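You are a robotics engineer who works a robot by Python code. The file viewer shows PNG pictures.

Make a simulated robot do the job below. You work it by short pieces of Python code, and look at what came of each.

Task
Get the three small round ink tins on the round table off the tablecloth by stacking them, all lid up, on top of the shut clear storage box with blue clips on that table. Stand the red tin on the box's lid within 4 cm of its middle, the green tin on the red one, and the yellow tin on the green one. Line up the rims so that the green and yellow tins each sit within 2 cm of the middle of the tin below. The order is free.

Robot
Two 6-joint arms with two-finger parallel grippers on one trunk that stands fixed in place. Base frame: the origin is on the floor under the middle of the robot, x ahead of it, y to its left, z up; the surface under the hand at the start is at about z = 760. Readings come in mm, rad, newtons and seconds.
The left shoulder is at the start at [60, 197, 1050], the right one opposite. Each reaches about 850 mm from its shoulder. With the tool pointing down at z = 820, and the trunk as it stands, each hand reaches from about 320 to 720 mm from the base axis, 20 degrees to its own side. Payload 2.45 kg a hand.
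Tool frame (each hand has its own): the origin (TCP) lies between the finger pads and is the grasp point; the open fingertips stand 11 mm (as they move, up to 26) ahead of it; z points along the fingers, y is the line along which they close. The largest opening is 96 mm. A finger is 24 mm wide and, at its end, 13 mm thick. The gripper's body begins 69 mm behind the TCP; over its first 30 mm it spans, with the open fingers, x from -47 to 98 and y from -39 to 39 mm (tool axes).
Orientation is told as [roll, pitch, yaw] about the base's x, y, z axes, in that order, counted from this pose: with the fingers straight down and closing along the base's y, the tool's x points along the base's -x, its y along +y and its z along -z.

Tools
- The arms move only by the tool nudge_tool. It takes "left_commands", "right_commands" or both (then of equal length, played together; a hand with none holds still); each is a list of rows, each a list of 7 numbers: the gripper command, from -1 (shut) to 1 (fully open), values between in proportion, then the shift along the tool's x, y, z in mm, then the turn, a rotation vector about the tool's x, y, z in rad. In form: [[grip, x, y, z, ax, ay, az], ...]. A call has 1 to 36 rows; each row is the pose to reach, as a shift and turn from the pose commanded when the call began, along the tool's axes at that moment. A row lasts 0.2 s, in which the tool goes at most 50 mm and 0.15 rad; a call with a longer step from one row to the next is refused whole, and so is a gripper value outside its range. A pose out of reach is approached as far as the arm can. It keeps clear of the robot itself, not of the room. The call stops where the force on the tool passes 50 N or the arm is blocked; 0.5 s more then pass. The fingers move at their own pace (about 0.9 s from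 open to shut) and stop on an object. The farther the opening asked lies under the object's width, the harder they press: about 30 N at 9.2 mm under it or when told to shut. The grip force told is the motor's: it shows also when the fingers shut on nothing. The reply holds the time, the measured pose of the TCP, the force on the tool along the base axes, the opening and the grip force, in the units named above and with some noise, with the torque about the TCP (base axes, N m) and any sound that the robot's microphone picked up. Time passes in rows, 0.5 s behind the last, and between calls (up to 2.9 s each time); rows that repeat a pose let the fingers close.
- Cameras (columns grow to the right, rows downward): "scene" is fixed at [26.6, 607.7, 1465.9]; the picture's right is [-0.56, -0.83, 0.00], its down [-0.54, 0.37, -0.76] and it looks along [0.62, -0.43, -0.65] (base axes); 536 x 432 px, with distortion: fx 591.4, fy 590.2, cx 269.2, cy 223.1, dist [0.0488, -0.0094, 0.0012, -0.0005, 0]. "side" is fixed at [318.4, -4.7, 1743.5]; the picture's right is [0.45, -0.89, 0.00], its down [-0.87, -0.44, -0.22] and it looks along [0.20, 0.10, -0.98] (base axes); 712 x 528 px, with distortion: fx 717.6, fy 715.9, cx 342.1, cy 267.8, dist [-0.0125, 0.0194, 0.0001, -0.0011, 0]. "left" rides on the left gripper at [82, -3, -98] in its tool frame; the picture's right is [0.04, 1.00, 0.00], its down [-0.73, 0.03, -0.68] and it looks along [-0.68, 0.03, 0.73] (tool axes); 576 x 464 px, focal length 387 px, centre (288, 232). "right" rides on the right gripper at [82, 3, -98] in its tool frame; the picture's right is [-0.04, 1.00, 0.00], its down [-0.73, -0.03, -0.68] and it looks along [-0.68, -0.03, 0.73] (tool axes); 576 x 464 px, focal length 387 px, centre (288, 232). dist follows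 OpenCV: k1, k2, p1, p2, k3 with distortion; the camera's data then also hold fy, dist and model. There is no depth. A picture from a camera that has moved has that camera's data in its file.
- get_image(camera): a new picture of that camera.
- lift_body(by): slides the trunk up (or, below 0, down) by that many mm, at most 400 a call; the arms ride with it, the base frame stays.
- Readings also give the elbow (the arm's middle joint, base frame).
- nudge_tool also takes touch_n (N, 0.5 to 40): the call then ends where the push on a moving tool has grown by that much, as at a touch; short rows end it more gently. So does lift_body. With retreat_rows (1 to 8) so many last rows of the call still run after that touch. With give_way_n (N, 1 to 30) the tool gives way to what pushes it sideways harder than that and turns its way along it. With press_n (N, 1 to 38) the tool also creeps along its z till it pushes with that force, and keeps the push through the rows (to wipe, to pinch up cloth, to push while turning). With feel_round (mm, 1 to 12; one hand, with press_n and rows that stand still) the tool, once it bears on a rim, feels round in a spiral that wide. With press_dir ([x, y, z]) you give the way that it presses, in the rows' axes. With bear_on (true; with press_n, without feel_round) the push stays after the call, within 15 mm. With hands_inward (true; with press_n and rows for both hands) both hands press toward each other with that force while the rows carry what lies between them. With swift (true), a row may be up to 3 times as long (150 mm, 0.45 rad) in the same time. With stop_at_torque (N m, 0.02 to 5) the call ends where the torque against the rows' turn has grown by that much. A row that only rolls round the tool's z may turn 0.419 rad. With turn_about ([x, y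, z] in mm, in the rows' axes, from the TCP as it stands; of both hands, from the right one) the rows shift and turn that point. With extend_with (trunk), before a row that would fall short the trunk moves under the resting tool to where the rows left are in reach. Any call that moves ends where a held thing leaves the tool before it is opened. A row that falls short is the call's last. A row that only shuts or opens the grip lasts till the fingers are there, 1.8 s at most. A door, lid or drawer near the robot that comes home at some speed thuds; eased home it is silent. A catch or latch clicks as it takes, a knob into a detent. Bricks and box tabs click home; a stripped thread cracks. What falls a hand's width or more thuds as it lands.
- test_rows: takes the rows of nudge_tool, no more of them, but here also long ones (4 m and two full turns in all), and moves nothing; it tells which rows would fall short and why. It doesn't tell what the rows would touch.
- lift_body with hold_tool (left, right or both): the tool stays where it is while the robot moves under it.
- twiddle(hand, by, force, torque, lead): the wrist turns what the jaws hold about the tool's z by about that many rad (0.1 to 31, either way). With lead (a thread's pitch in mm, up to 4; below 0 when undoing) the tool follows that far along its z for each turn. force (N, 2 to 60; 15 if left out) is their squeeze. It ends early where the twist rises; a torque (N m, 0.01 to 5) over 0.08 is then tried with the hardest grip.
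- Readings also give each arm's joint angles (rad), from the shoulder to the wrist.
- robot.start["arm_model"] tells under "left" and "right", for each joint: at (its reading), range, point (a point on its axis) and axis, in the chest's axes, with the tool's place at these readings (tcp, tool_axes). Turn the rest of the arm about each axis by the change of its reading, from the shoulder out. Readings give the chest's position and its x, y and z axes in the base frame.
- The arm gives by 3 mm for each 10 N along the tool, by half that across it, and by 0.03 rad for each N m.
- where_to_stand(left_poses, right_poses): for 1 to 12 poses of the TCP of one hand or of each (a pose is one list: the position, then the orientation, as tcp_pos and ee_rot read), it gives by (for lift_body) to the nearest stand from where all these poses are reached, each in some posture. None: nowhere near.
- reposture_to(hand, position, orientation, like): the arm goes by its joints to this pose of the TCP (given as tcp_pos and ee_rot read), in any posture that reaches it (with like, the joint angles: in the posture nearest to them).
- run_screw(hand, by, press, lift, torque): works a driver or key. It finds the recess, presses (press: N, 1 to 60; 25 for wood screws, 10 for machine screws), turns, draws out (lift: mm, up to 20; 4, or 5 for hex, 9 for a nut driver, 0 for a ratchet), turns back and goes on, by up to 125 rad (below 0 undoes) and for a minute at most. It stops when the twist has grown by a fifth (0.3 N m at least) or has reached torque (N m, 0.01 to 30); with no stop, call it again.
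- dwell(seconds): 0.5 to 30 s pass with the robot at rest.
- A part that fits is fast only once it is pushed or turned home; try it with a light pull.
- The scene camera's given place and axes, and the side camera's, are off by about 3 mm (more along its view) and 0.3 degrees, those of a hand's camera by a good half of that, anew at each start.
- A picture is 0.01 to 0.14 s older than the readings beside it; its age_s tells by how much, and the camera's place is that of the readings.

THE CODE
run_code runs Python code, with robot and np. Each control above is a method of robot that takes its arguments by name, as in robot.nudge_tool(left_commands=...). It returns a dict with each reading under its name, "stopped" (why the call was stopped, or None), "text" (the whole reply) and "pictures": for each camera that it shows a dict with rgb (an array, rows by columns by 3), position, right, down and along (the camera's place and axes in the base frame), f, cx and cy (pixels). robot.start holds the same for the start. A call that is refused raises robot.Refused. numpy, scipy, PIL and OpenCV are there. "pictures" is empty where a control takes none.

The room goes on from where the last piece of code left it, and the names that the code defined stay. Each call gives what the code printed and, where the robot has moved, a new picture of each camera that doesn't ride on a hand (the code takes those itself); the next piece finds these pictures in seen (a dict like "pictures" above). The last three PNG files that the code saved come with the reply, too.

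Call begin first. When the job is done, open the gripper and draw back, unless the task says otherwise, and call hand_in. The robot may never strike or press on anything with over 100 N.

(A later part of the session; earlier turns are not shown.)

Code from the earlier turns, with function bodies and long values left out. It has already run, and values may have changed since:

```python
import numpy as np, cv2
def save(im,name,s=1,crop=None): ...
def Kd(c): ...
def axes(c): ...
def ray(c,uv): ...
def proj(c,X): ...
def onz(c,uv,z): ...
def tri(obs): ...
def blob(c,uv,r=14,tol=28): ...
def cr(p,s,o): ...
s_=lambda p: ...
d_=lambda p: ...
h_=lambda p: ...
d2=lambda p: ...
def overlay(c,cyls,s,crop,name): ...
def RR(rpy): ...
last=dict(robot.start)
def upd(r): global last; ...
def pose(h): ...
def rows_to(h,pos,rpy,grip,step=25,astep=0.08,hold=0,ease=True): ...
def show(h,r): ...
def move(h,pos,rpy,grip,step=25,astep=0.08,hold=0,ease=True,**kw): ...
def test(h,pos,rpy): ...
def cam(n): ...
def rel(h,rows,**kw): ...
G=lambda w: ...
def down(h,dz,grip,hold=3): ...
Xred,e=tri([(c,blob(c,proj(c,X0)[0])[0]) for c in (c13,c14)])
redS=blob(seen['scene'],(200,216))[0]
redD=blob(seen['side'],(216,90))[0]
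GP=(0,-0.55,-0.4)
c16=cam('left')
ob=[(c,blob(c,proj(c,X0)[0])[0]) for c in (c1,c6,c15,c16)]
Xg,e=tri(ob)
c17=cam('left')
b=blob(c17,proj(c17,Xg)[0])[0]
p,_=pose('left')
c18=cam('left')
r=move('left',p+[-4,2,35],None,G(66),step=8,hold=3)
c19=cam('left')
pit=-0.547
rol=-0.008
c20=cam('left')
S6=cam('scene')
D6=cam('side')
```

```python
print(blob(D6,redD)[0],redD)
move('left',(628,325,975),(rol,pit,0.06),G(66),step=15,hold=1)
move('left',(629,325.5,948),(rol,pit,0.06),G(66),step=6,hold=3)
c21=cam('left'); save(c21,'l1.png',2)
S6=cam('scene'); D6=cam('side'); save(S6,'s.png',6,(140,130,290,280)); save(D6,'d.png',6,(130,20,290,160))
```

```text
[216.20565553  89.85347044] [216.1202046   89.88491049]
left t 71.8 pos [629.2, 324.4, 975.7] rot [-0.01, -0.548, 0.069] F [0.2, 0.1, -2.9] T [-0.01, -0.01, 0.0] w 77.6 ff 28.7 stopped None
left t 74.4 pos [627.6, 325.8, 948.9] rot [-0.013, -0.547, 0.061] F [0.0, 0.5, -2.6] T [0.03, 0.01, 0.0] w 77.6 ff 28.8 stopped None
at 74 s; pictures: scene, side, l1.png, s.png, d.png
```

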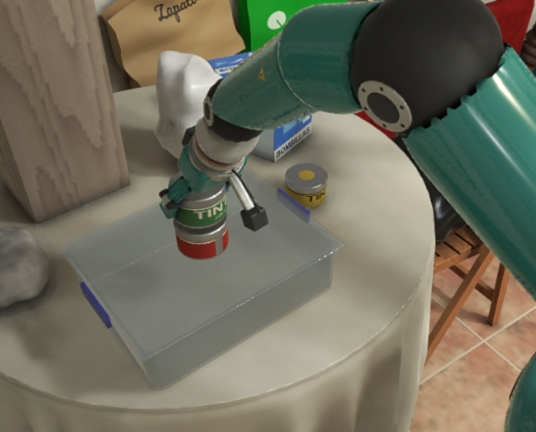

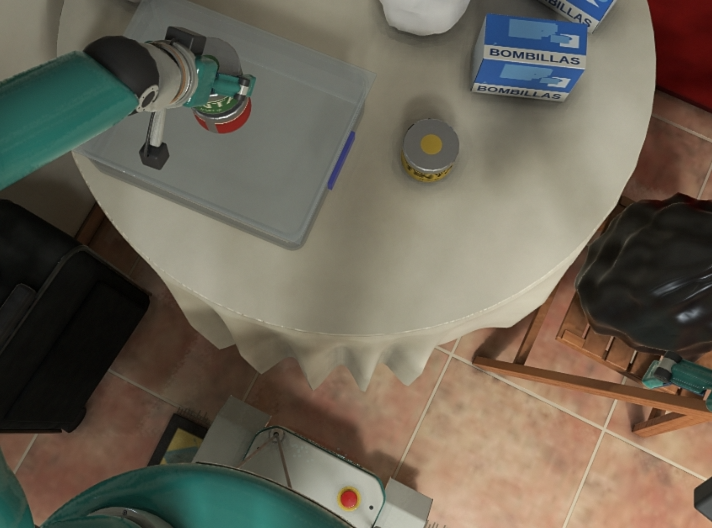

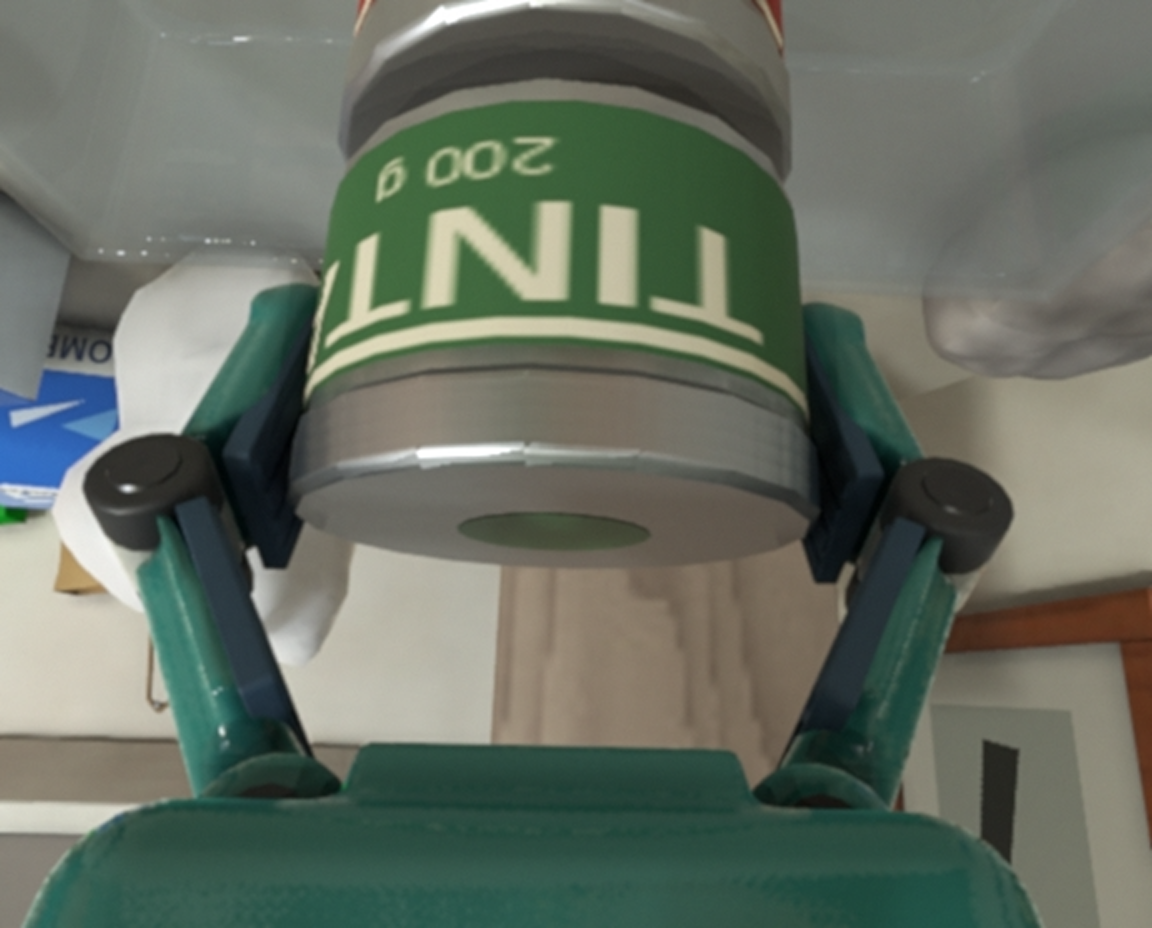

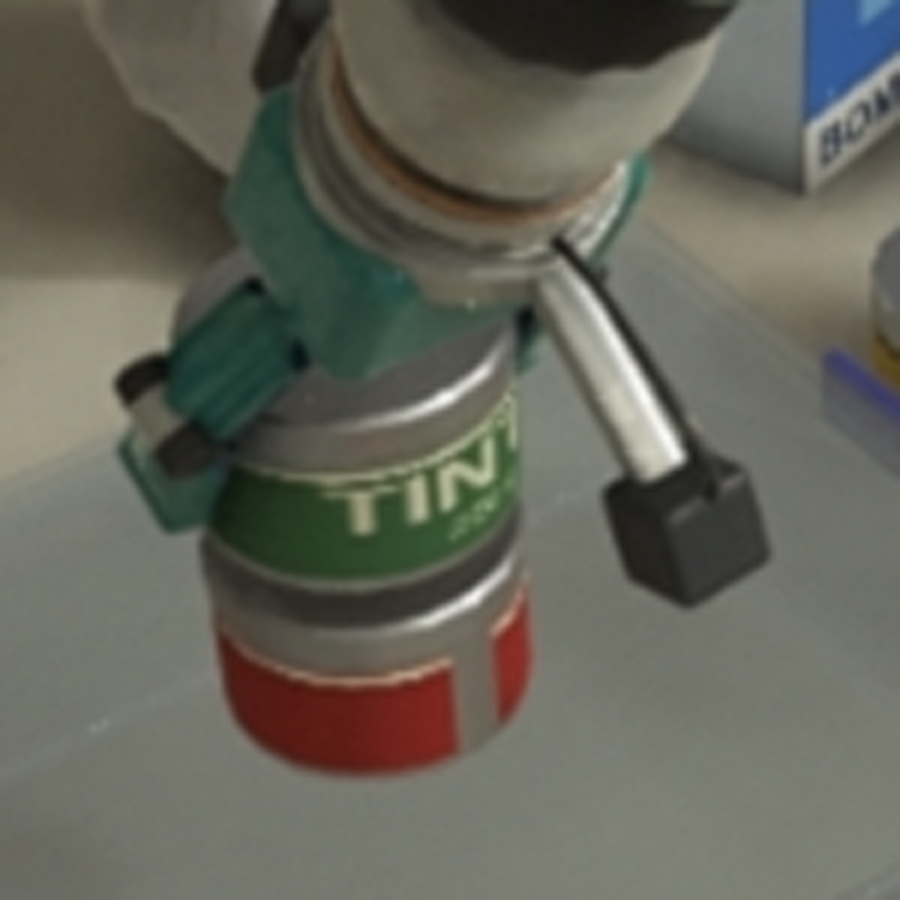

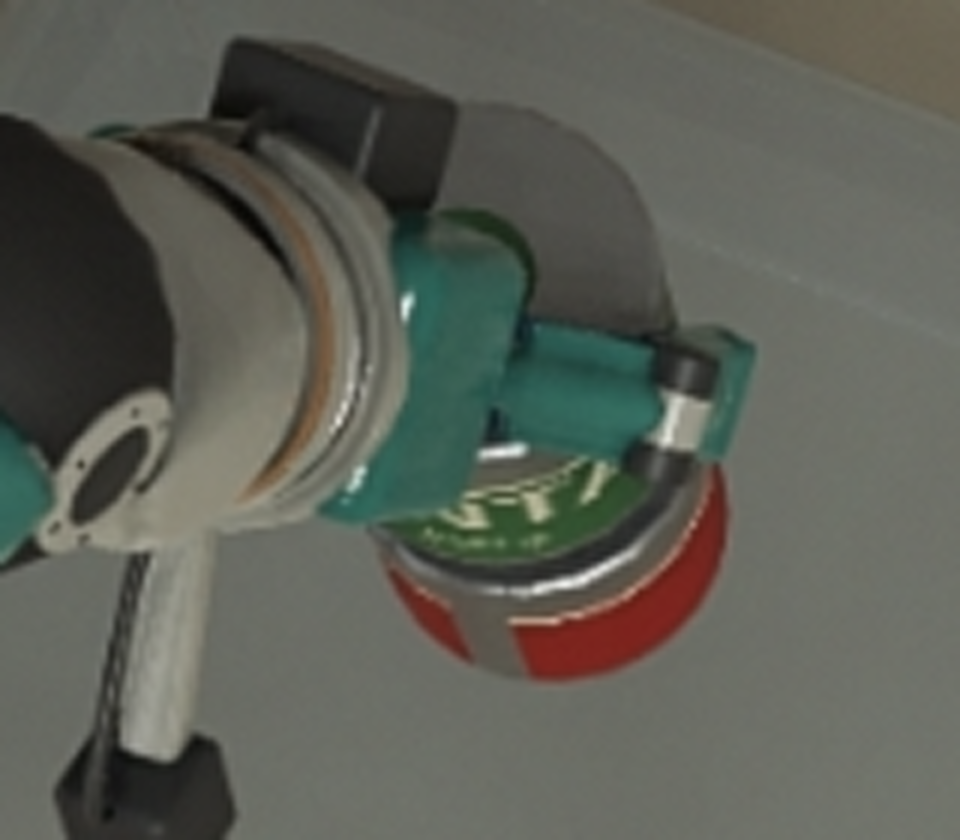

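```python
def setdown(zmin):
    p,_=pose('left')
    r=move('left',(p[0],p[1],zmin),None,G(66),step=1.0,ease=False,touch_n=3)
    r=upd(robot.dwell(seconds=0.8)); f=r['left_mean force']; print(f)
    for i in range(3):
        if f[2]>-0.4: break
        r=down('left',0.6,G(66),4); f=r['left_mean force']; print(f)
    return f
f=setdown(926)
c22=cam('left'); save(c22,'l1.png',2)
```

```text
left t 77.7 pos [628.1, 324.3, 938.0] rot [-0.011, -0.546, 0.06] F [0.8, -0.9, -0.7] T [0.02, -0.01, 0.01] w 77.6 ff 29.5 stopped stopped in row 14 (left hand): the force on the tool changed by as much as was asked; the commanded pose now lies on the row's line, as far along as the tool got
[-0.06, 0.0, -1.22]
left t 79.3 pos [628.2, 324.4, 938.0] rot [-0.012, -0.547, 0.062] F [-0.1, 0.5, -2.7] T [0.02, 0.02, 0.04] w 77.6 ff 29.1 stopped None
[-0.22, -0.26, -2.09]
left t 80.2 pos [627.8, 324.0, 937.9] rot [-0.01, -0.546, 0.057] F [0.7, 1.4, 0.8] T [0.12, 0.0, -0.04] w 77.6 ff 29.7 stopped None
[0.52, 0.83, -0.06]
at 80 s; pictures: scene, side, l1.png
```

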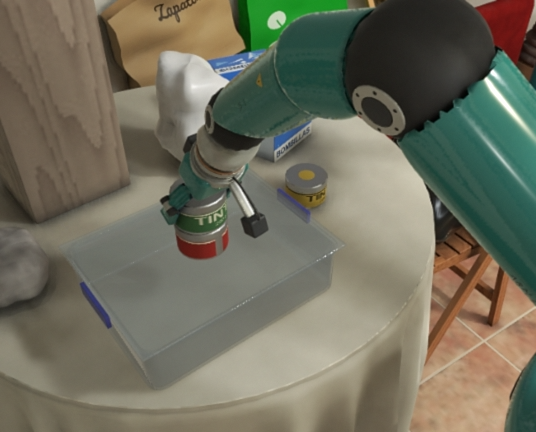

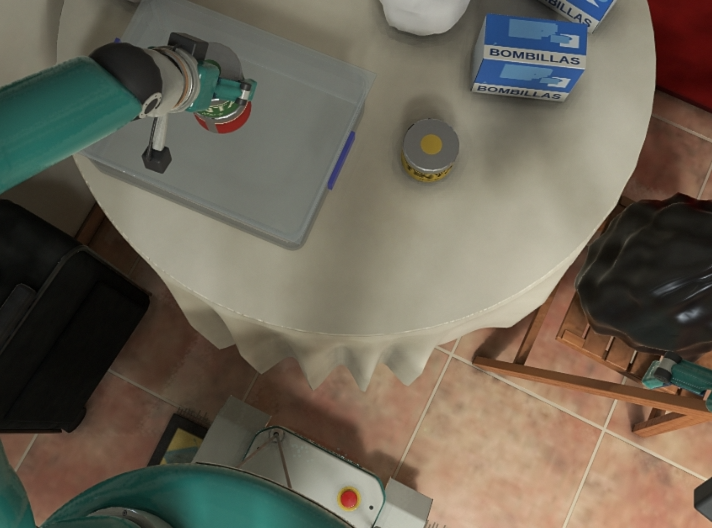

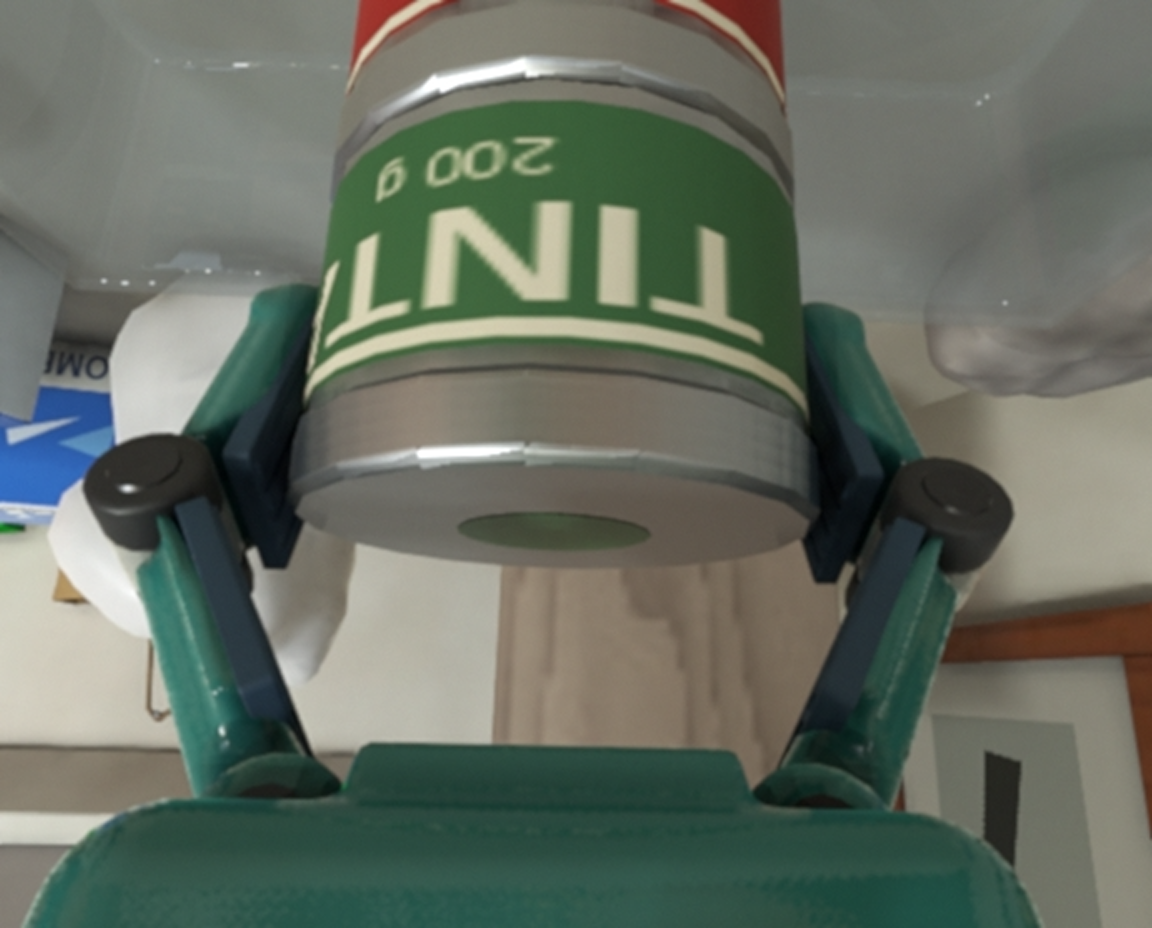

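```python
Pgreen=pose('left')[0]
rel('left',[[G(w),0,0,0,0,0,0] for w in (72,77,82,88,96,96)])
c23=cam('left')
p,_=pose('left')
move('left',p+[-25,-1.5,60],None,1,step=12,hold=2)
c24=cam('left'); save(c24,'l2.png',2)
move('left',(540,290,1030),(0,-0.5,0.0),1,step=20,hold=2)
c25=cam('left')
X0=np.array([625,322,954.])
print(proj(c24,X0),proj(c25,X0))
Xgr,e=tri([(c,blob(c,proj(c,X0)[0])[0]) for c in (c24,c25)]); print(Xgr,e)
S7=cam('scene'); D7=cam('side'); save(S7,'s.png',6,(140,130,290,280)); save(D7,'d.png',6,(130,20,290,160))
```

```text
left t 82.6 pos [627.1, 324.7, 937.1] rot [-0.011, -0.541, 0.058] F [-0.1, 0.4, -0.1] T [-0.01, -0.03, -0.03] w 96.0 ff 0.0 stopped None
left t 84.9 pos [603.3, 323.6, 997.5] rot [-0.011, -0.541, 0.058] F [0.9, 0.0, 1.0] T [0.01, -0.02, 0.03] w 96.0 ff 0.0 stopped None
left t 86.7 pos [539.6, 289.8, 1028.2] rot [0.0, -0.508, -0.001] F [-0.1, -0.2, 0.6] T [0.0, 0.01, 0.01] w 96.0 ff 0.1 stopped None
[[283.32292357 129.15281308]] [[337.96617059 148.31455775]]
[622.51734749 322.63536896 958.11294143] [array([-0.3,  1.3]), array([ 0.2, -0.9])]
at 87 s; pictures: scene, side, l2.png, s.png, d.png
```

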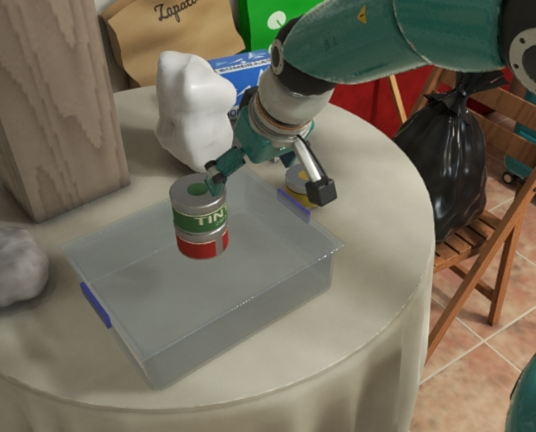

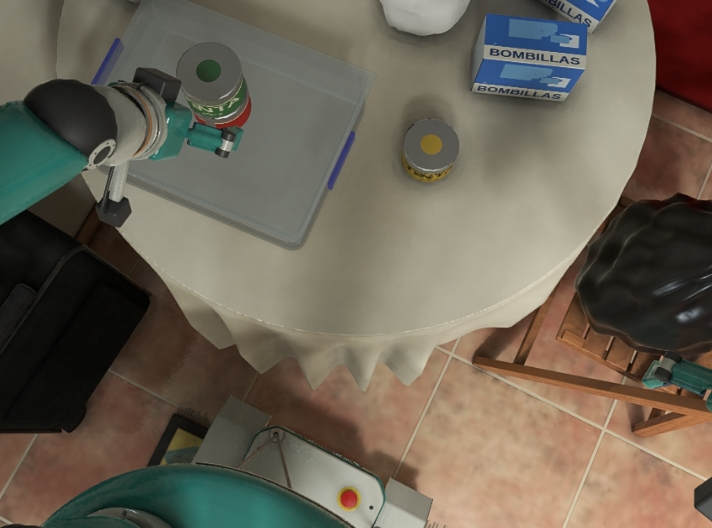

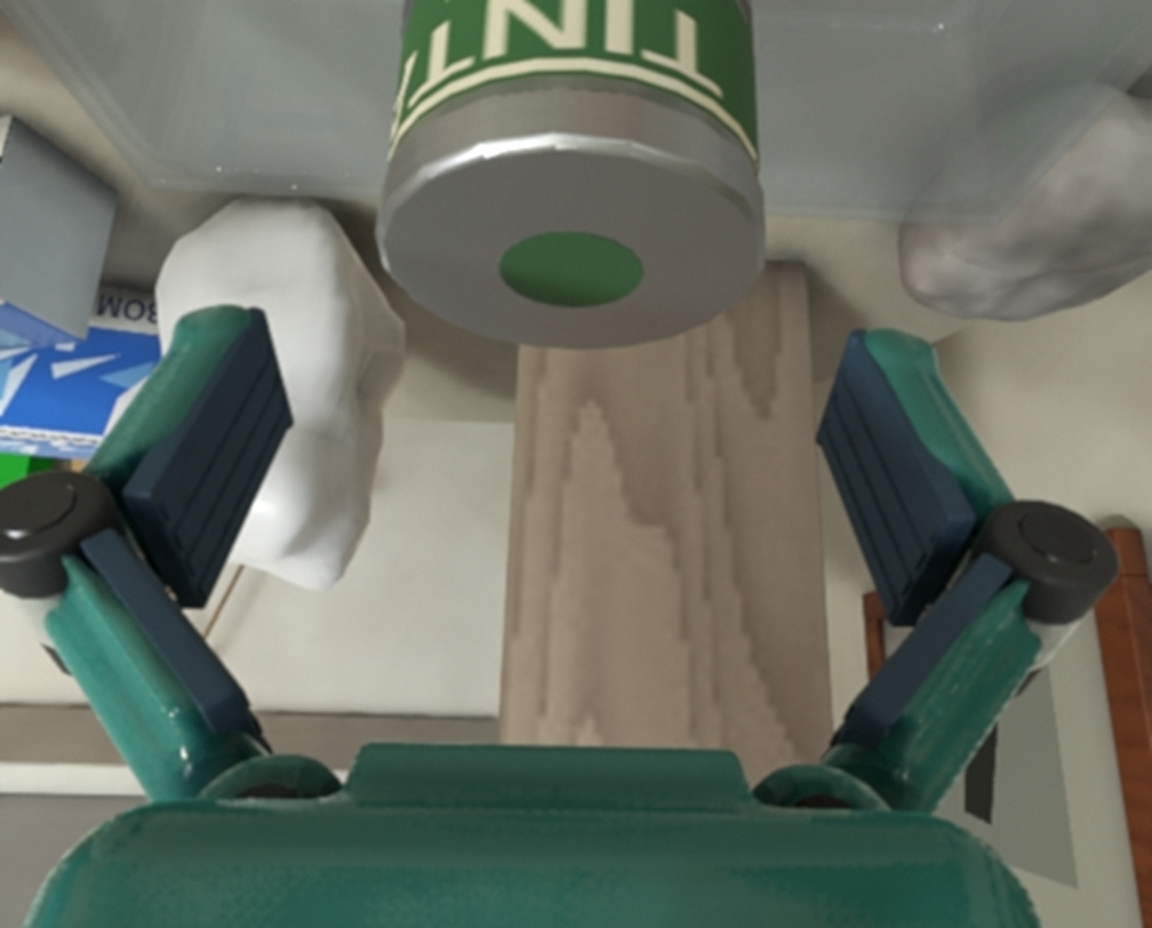

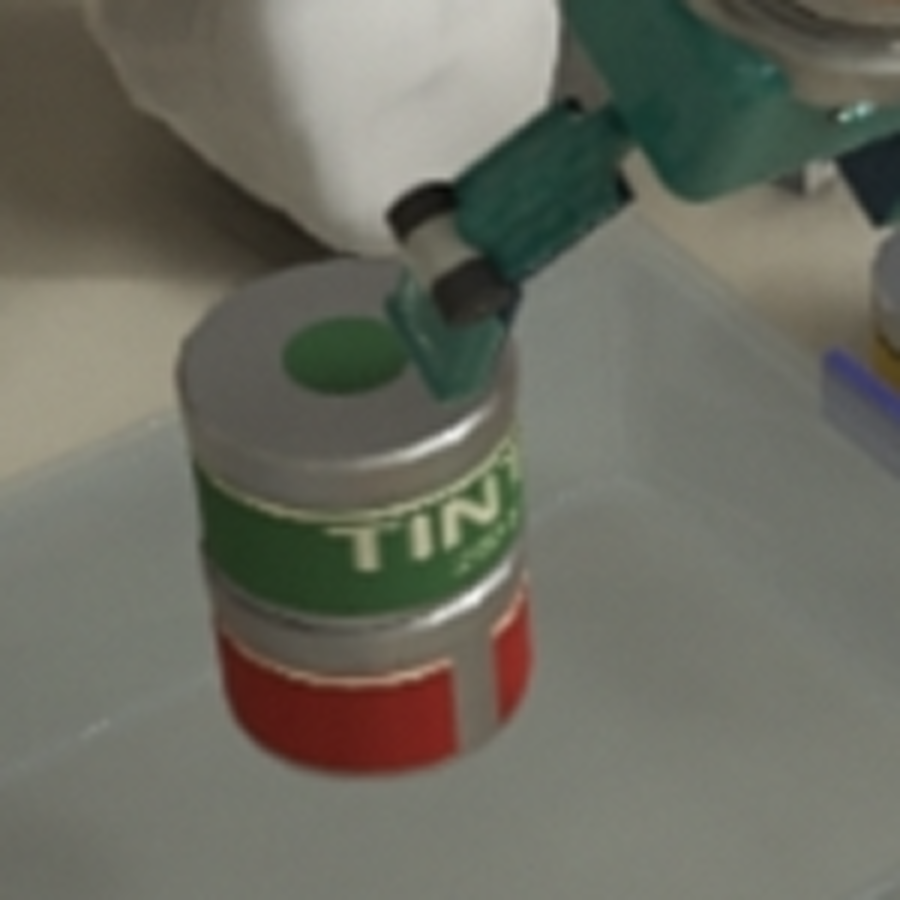

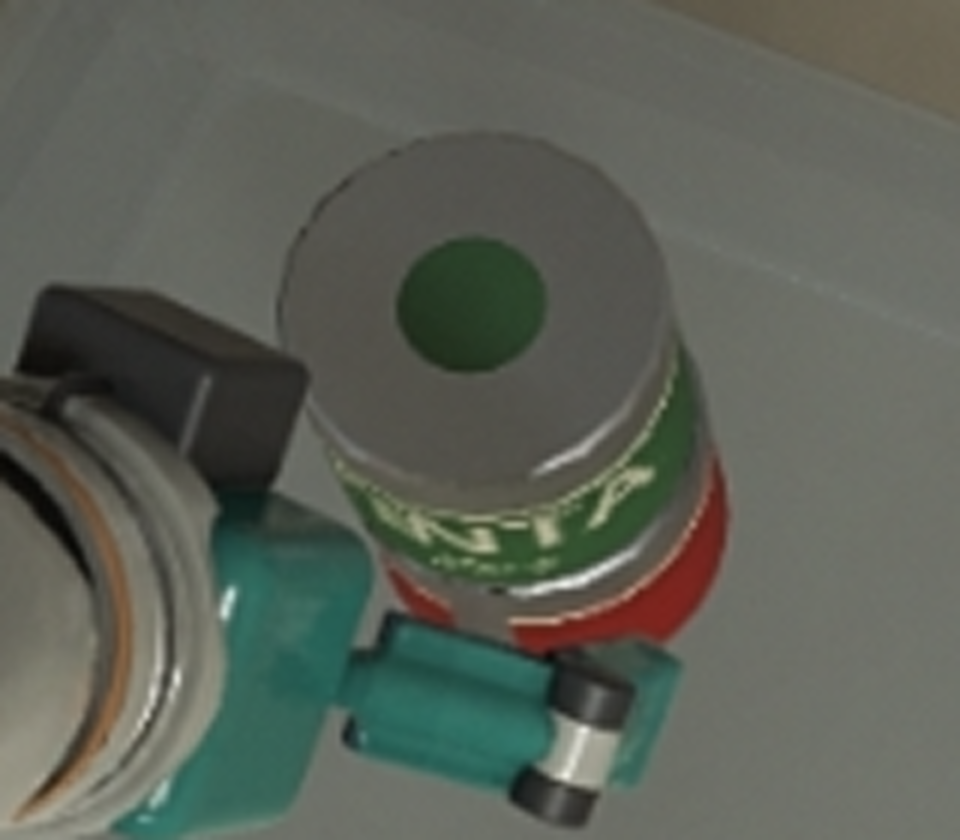

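```python
greenD=blob(D7,(208,70))[0]; print(greenD, onz(D7,greenD,914.3+51), onz(D7,redD,914.3))
YP=(0,-0.55,-0.12)
print([test('left',p,YP)[:100] for p in [(724,57,791),(720,57,836)]])
move('left',(560,80,1020),YP,1,step=28)
move('left',(645,66,930),YP,1,step=22,hold=2)
c26=cam('left')
move('left',(702,59,852),YP,1,step=15,hold=3)
c27=cam('left'); save(c27,'l1.png',2)
X0=np.array([721,54,810.])
oby=[(c,blob(c,proj(c,X0)[0])[0]) for c in (c26,c27)]
print(tri(oby),[onz(c,b,810) for c,b in oby])
```

```text
[208.45475113  70.15158371] [618.48500178 323.15713105 965.3       ] [618.6954691  322.86709628 914.3       ]
['every row is in reach', 'every row is in reach']
left t 89.8 pos [559.2, 79.9, 1022.3] rot [-0.004, -0.549, -0.116] F [0.3, 0.3, -0.2] T [-0.02, -0.03, -0.01] w 96.0 ff 0.1 stopped None
left t 92.1 pos [646.0, 67.5, 927.0] rot [0.005, -0.548, -0.119] F [-0.4, -0.7, -0.7] T [-0.02, 0.0, -0.01] w 96.0 ff 0.1 stopped None
left t 94.8 pos [702.1, 59.2, 853.0] rot [0.001, -0.547, -0.128] F [-0.1, 0.2, -0.4] T [-0.01, 0.06, 0.0] w 96.0 ff 0.1 stopped None
(array([723.89276465,  54.00579596, 808.11928521]), [array([0.6, 0. ]), array([-0.8, -0. ])]) [array([721.53385238,  53.9670362 , 810.        ]), array([720.77793518,  54.73993123, 810.        ])]
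at 95 s; pictures: scene, side, l1.png
```

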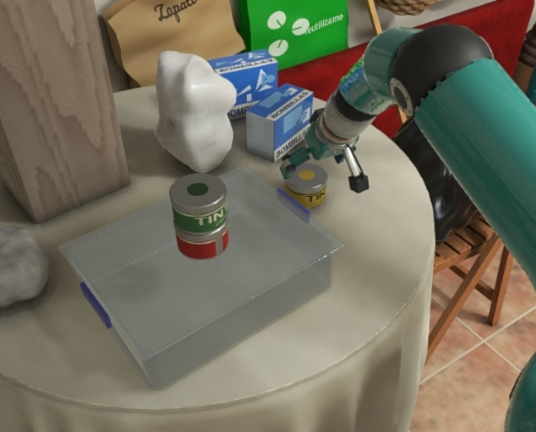

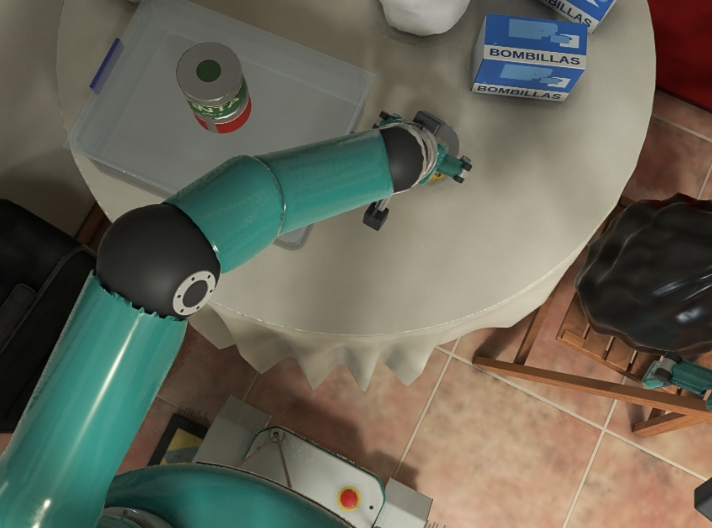

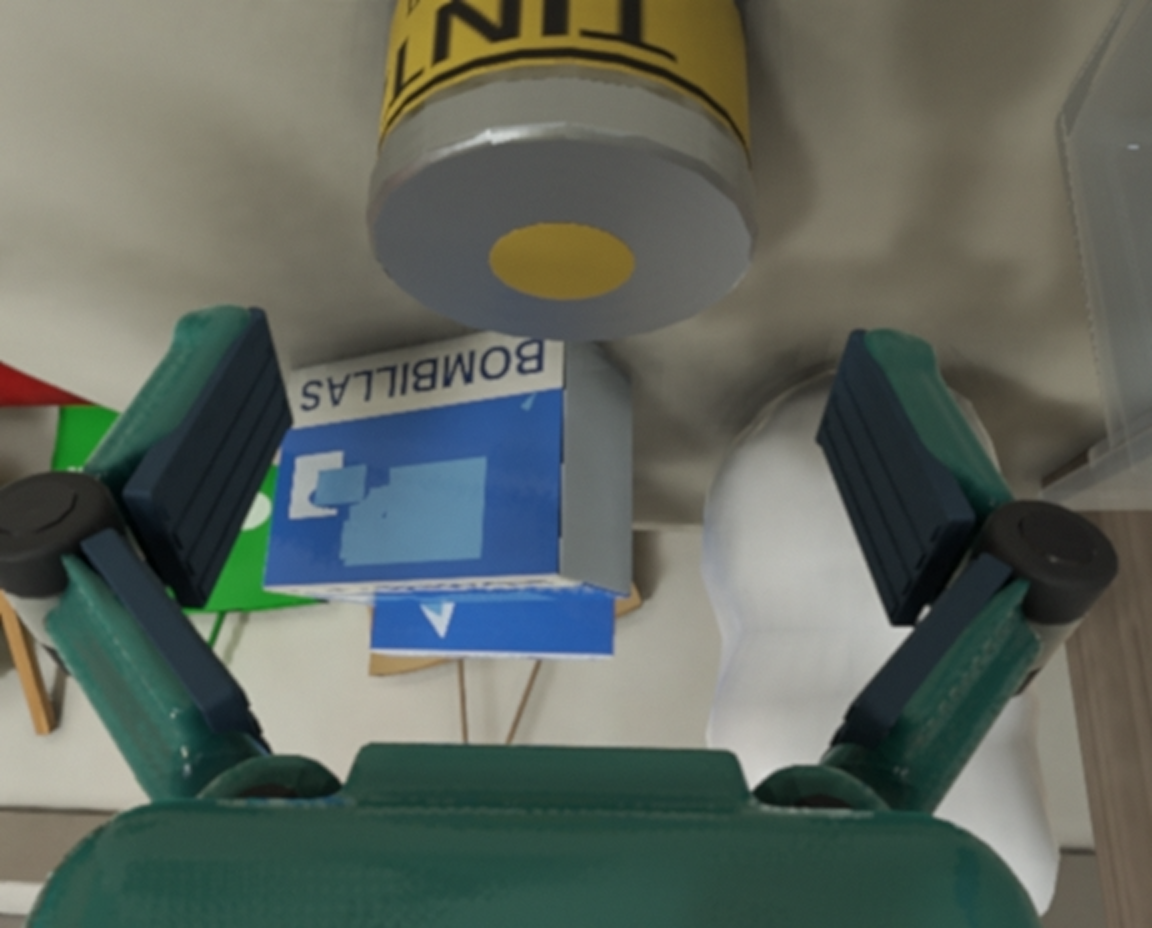

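```python
move('left',(720,57,838),None,1,step=8,hold=1)
move('left',(724.5,56.5,791.5),None,1,step=6,ease=False,hold=2,touch_n=5)
c28=cam('left'); save(c28,'l1.png',2)
```

```text
left t 96.2 pos [718.2, 56.2, 836.9] rot [0.001, -0.547, -0.128] F [-0.2, -0.1, 0.5] T [0.0, 0.0, 0.0] w 96.0 ff 0.0 stopped None
left t 98.7 pos [725.7, 56.5, 792.6] rot [0.0, -0.547, -0.128] F [0.1, -0.8, 0.5] T [-0.02, -0.01, 0.01] w 96.0 ff 0.2 stopped None
at 99 s; pictures: scene, side, l1.png
```

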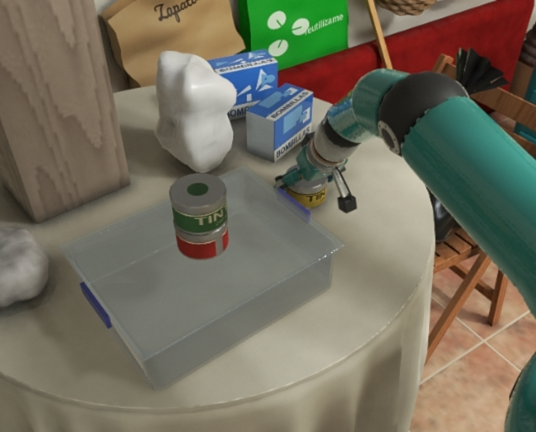

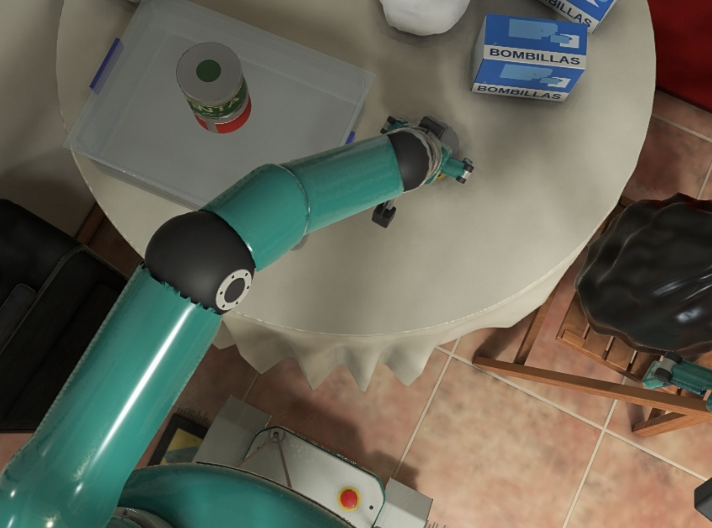

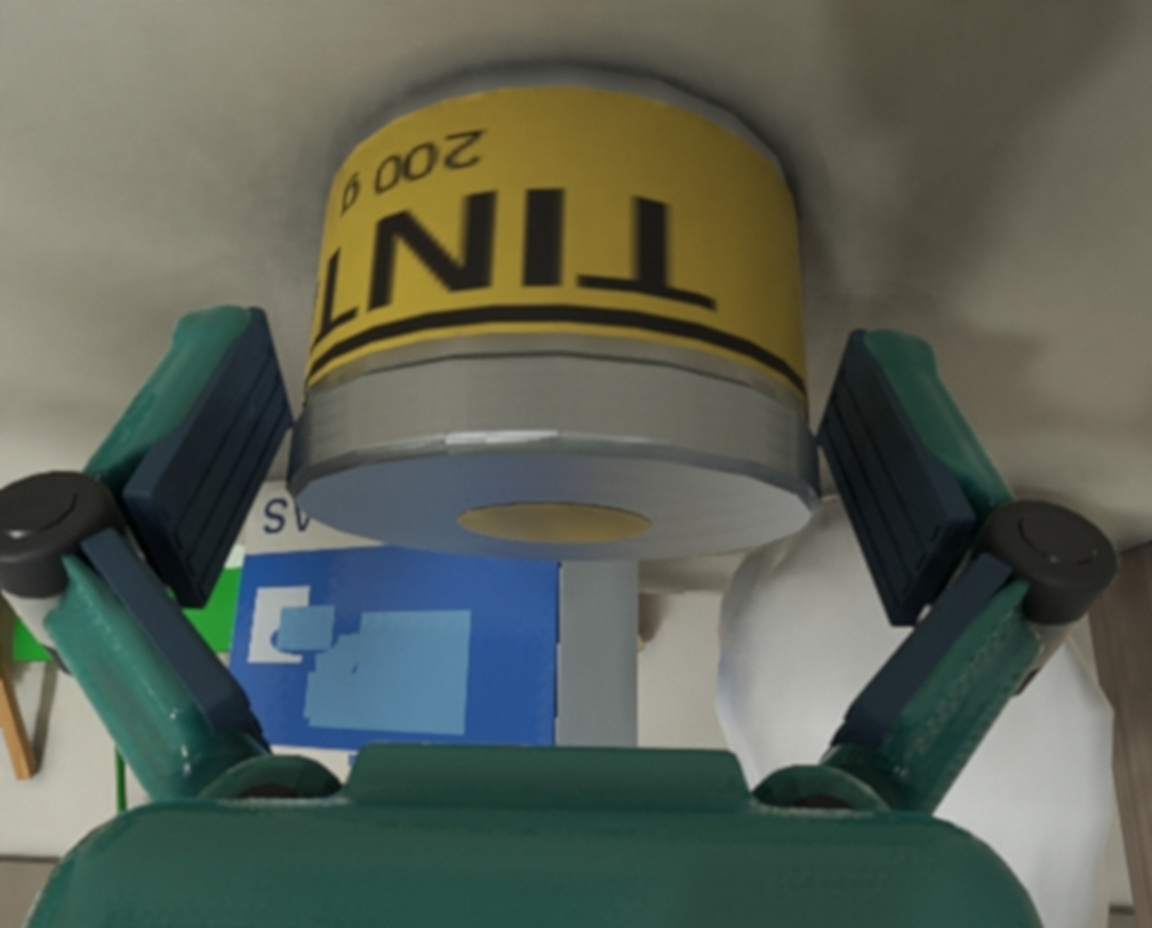

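```python
rel('left',[[G(w),0,0,0,0,0,0] for w in (88,82,77,72,66,66,66)])
rot_y=np.array(last['left_ee_rot']); p,_=pose('left'); py=p.copy()
r=move('left',p+[-4,0,35],None,G(66),step=8,hold=3)
print(r['left_mean force'])
c29=cam('left'); save(c29,'l1.png',2)
print([test('left',q,(0,-0.547,0.06))[:100] for q in [(600,60,1030),(629,325,1030)]])
```

```text
left t 101.3 pos [726.7, 57.9, 792.3] rot [-0.003, -0.55, -0.125] F [-0.3, 0.5, 0.0] T [0.03, -0.04, 0.01] w 76.7 ff 28.1 stopped None
left t 103.4 pos [722.1, 56.7, 825.8] rot [-0.007, -0.547, -0.124] F [-0.1, 0.7, -2.9] T [-0.05, -0.03, 0.0] w 76.7 ff 29.0 stopped None
[-0.07, 0.22, -2.33]
['every row is in reach', 'every row is in reach']
at 103 s; pictures: scene, side, l1.png
```

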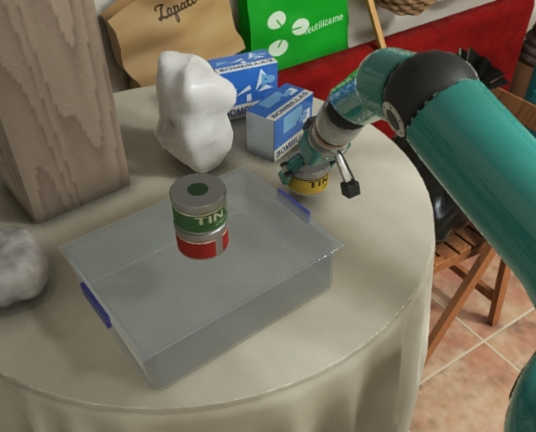

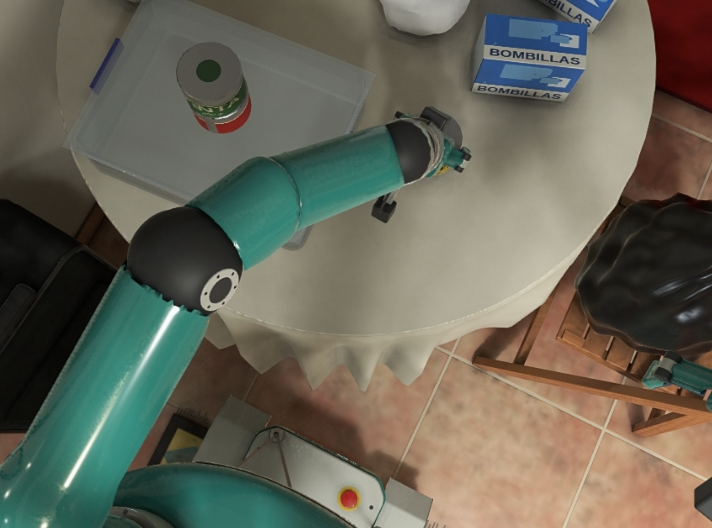

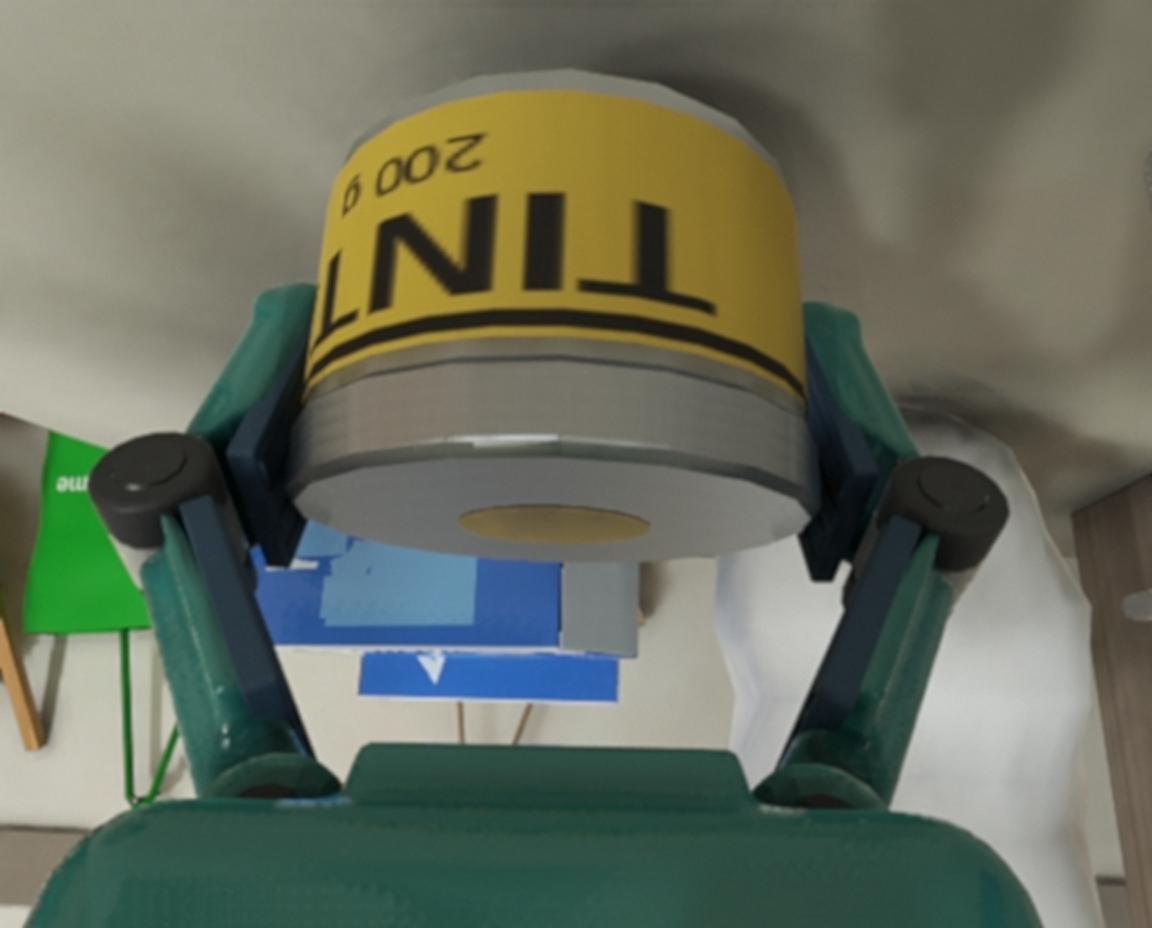

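```python
YQ=(-0.003,-0.549,0.06)
move('left',(640,62,1035),(-0.003,-0.549,-0.125),G(66),step=25)
D8=cam('side'); print(blob(D8,greenD)[0],greenD)
move('left',(628.5,324.5,1035),YQ,G(66),step=22,hold=2)
move('left',(628.8,324.5,1001),None,G(66),step=6,hold=3)
c30=cam('left'); save(c30,'l1.png',2)
S7=cam('scene'); D7=cam('side'); save(S7,'s.png',6,(130,110,280,280)); save(D7,'d.png',6,(120,0,290,160))
```

```text
left t 106.7 pos [637.7, 60.6, 1037.0] rot [0.003, -0.553, -0.13] F [0.0, -0.5, -2.4] T [0.0, -0.02, 0.0] w 76.7 ff 28.9 stopped None
[208.05643341  70.43792325] [208.45475113  70.15158371]
left t 111.0 pos [628.6, 324.3, 1034.2] rot [-0.002, -0.547, 0.062] F [0.4, 0.2, -3.3] T [-0.01, 0.03, -0.02] w 76.7 ff 29.3 stopped None
left t 113.5 pos [628.0, 323.8, 1002.4] rot [0.0, -0.547, 0.062] F [0.0, 0.7, -2.6] T [0.03, -0.05, -0.03] w 76.7 ff 28.8 stopped None
at 114 s; pictures: scene, side, l1.png, s.png, d.png
```

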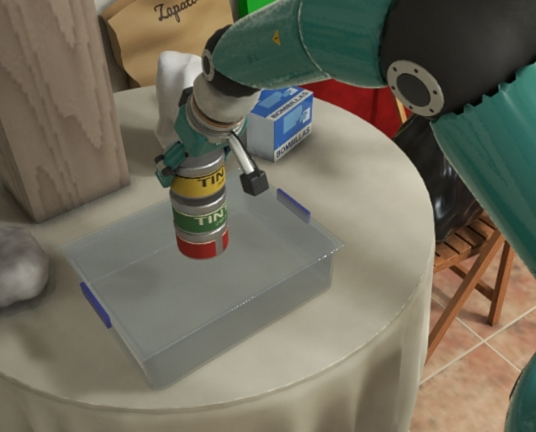

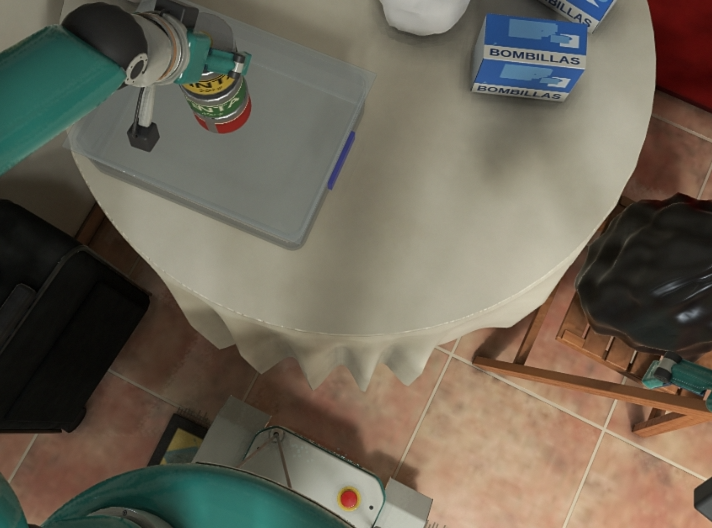

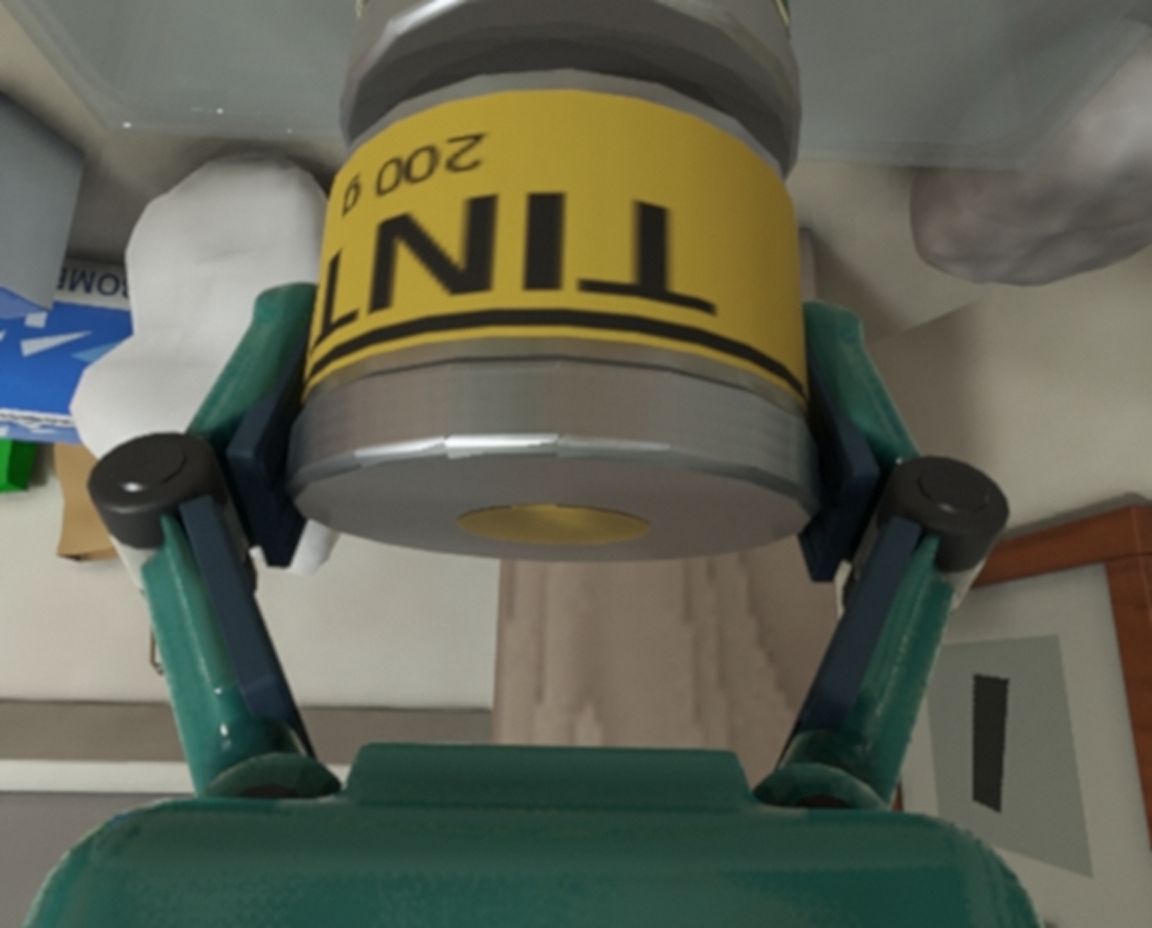

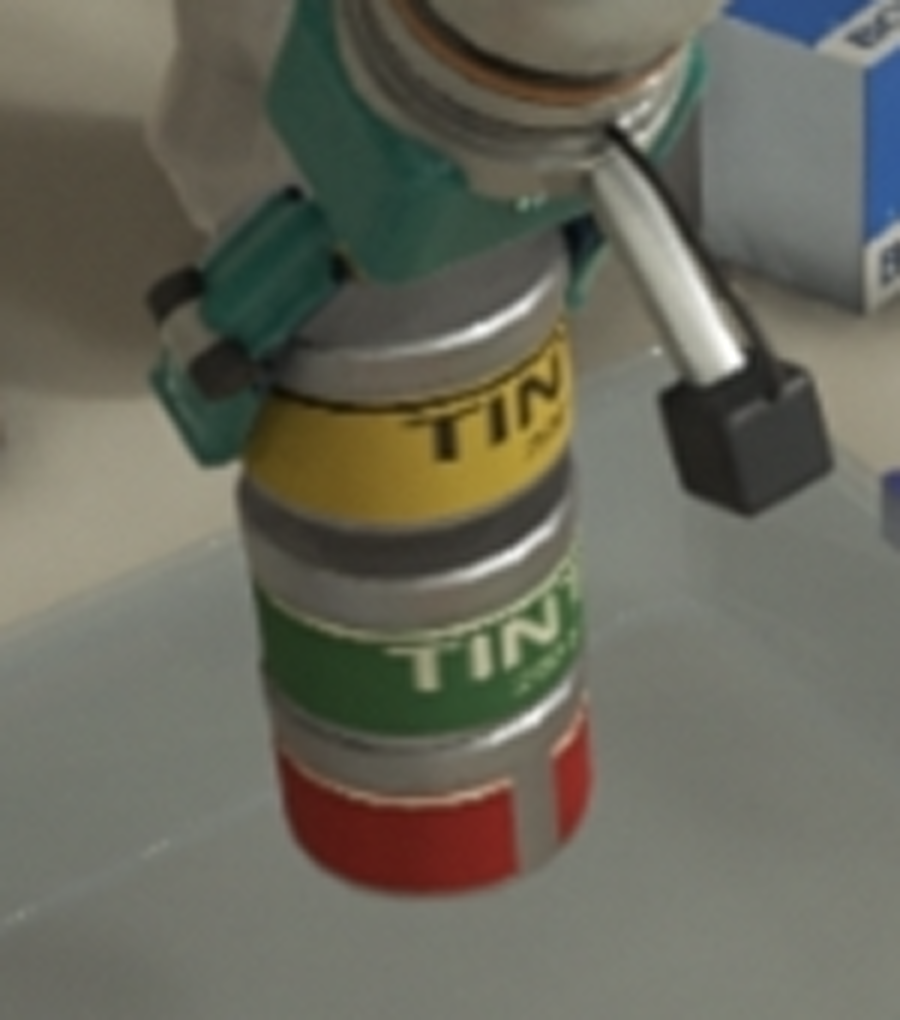

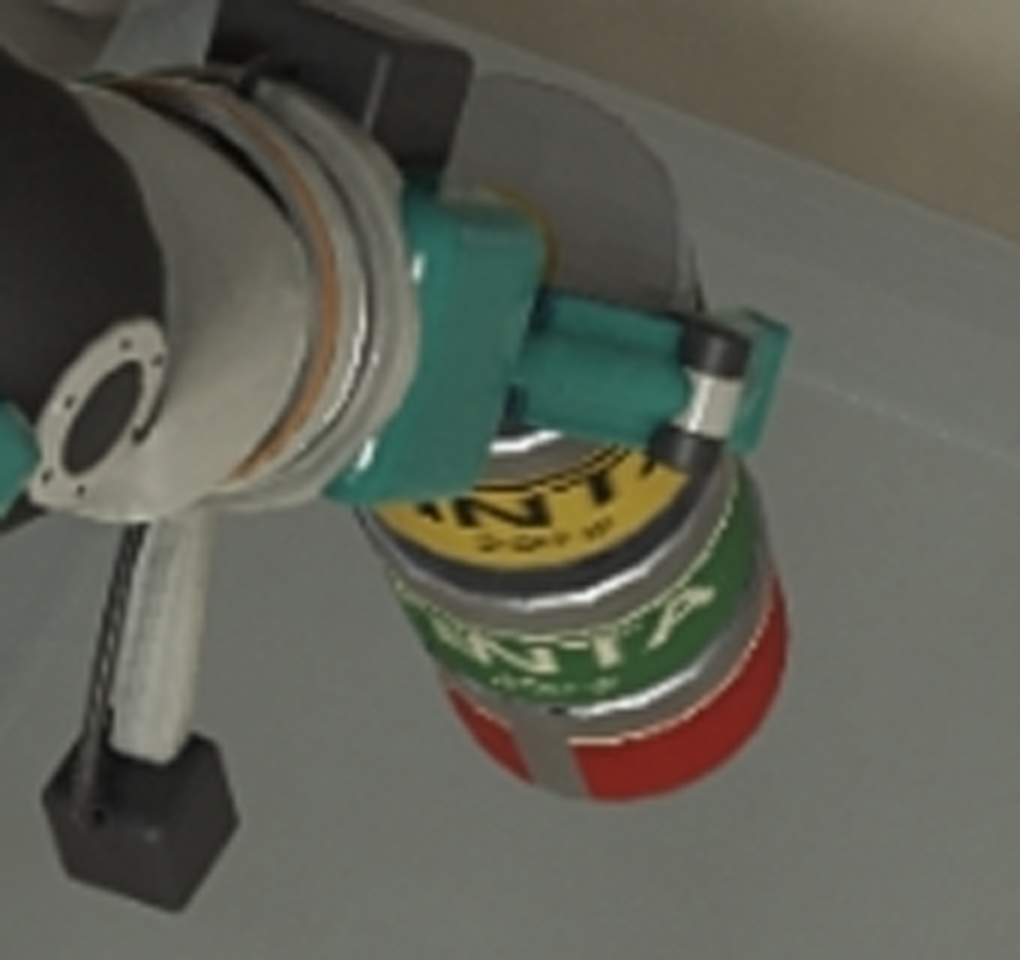

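```python
f=setdown(978)
c31=cam('left'); save(c31,'l1.png',2)
```

```text
left t 116.9 pos [627.9, 324.5, 990.6] rot [-0.006, -0.55, 0.062] F [-0.1, 0.3, -0.7] T [0.02, -0.01, 0.02] w 76.7 ff 28.5 stopped stopped in row 14 (left hand): the force on the tool changed by as much as was asked; the commanded pose now lies on the row's line, as far along as the tool got
[-0.43, -0.25, -1.17]
left t 119.2 pos [628.8, 325.1, 991.1] rot [-0.007, -0.55, 0.061] F [-0.4, 0.5, -0.6] T [0.02, 0.01, -0.01] w 76.7 ff 29.0 stopped None
[-0.39, 0.25, -1.33]
left t 120.1 pos [628.7, 325.1, 991.1] rot [-0.005, -0.553, 0.061] F [0.7, 0.9, 1.3] T [-0.04, 0.02, 0.0] w 76.7 ff 28.3 stopped None
[0.45, 0.31, 1.46]
at 120 s; pictures: scene, side, l1.png
```

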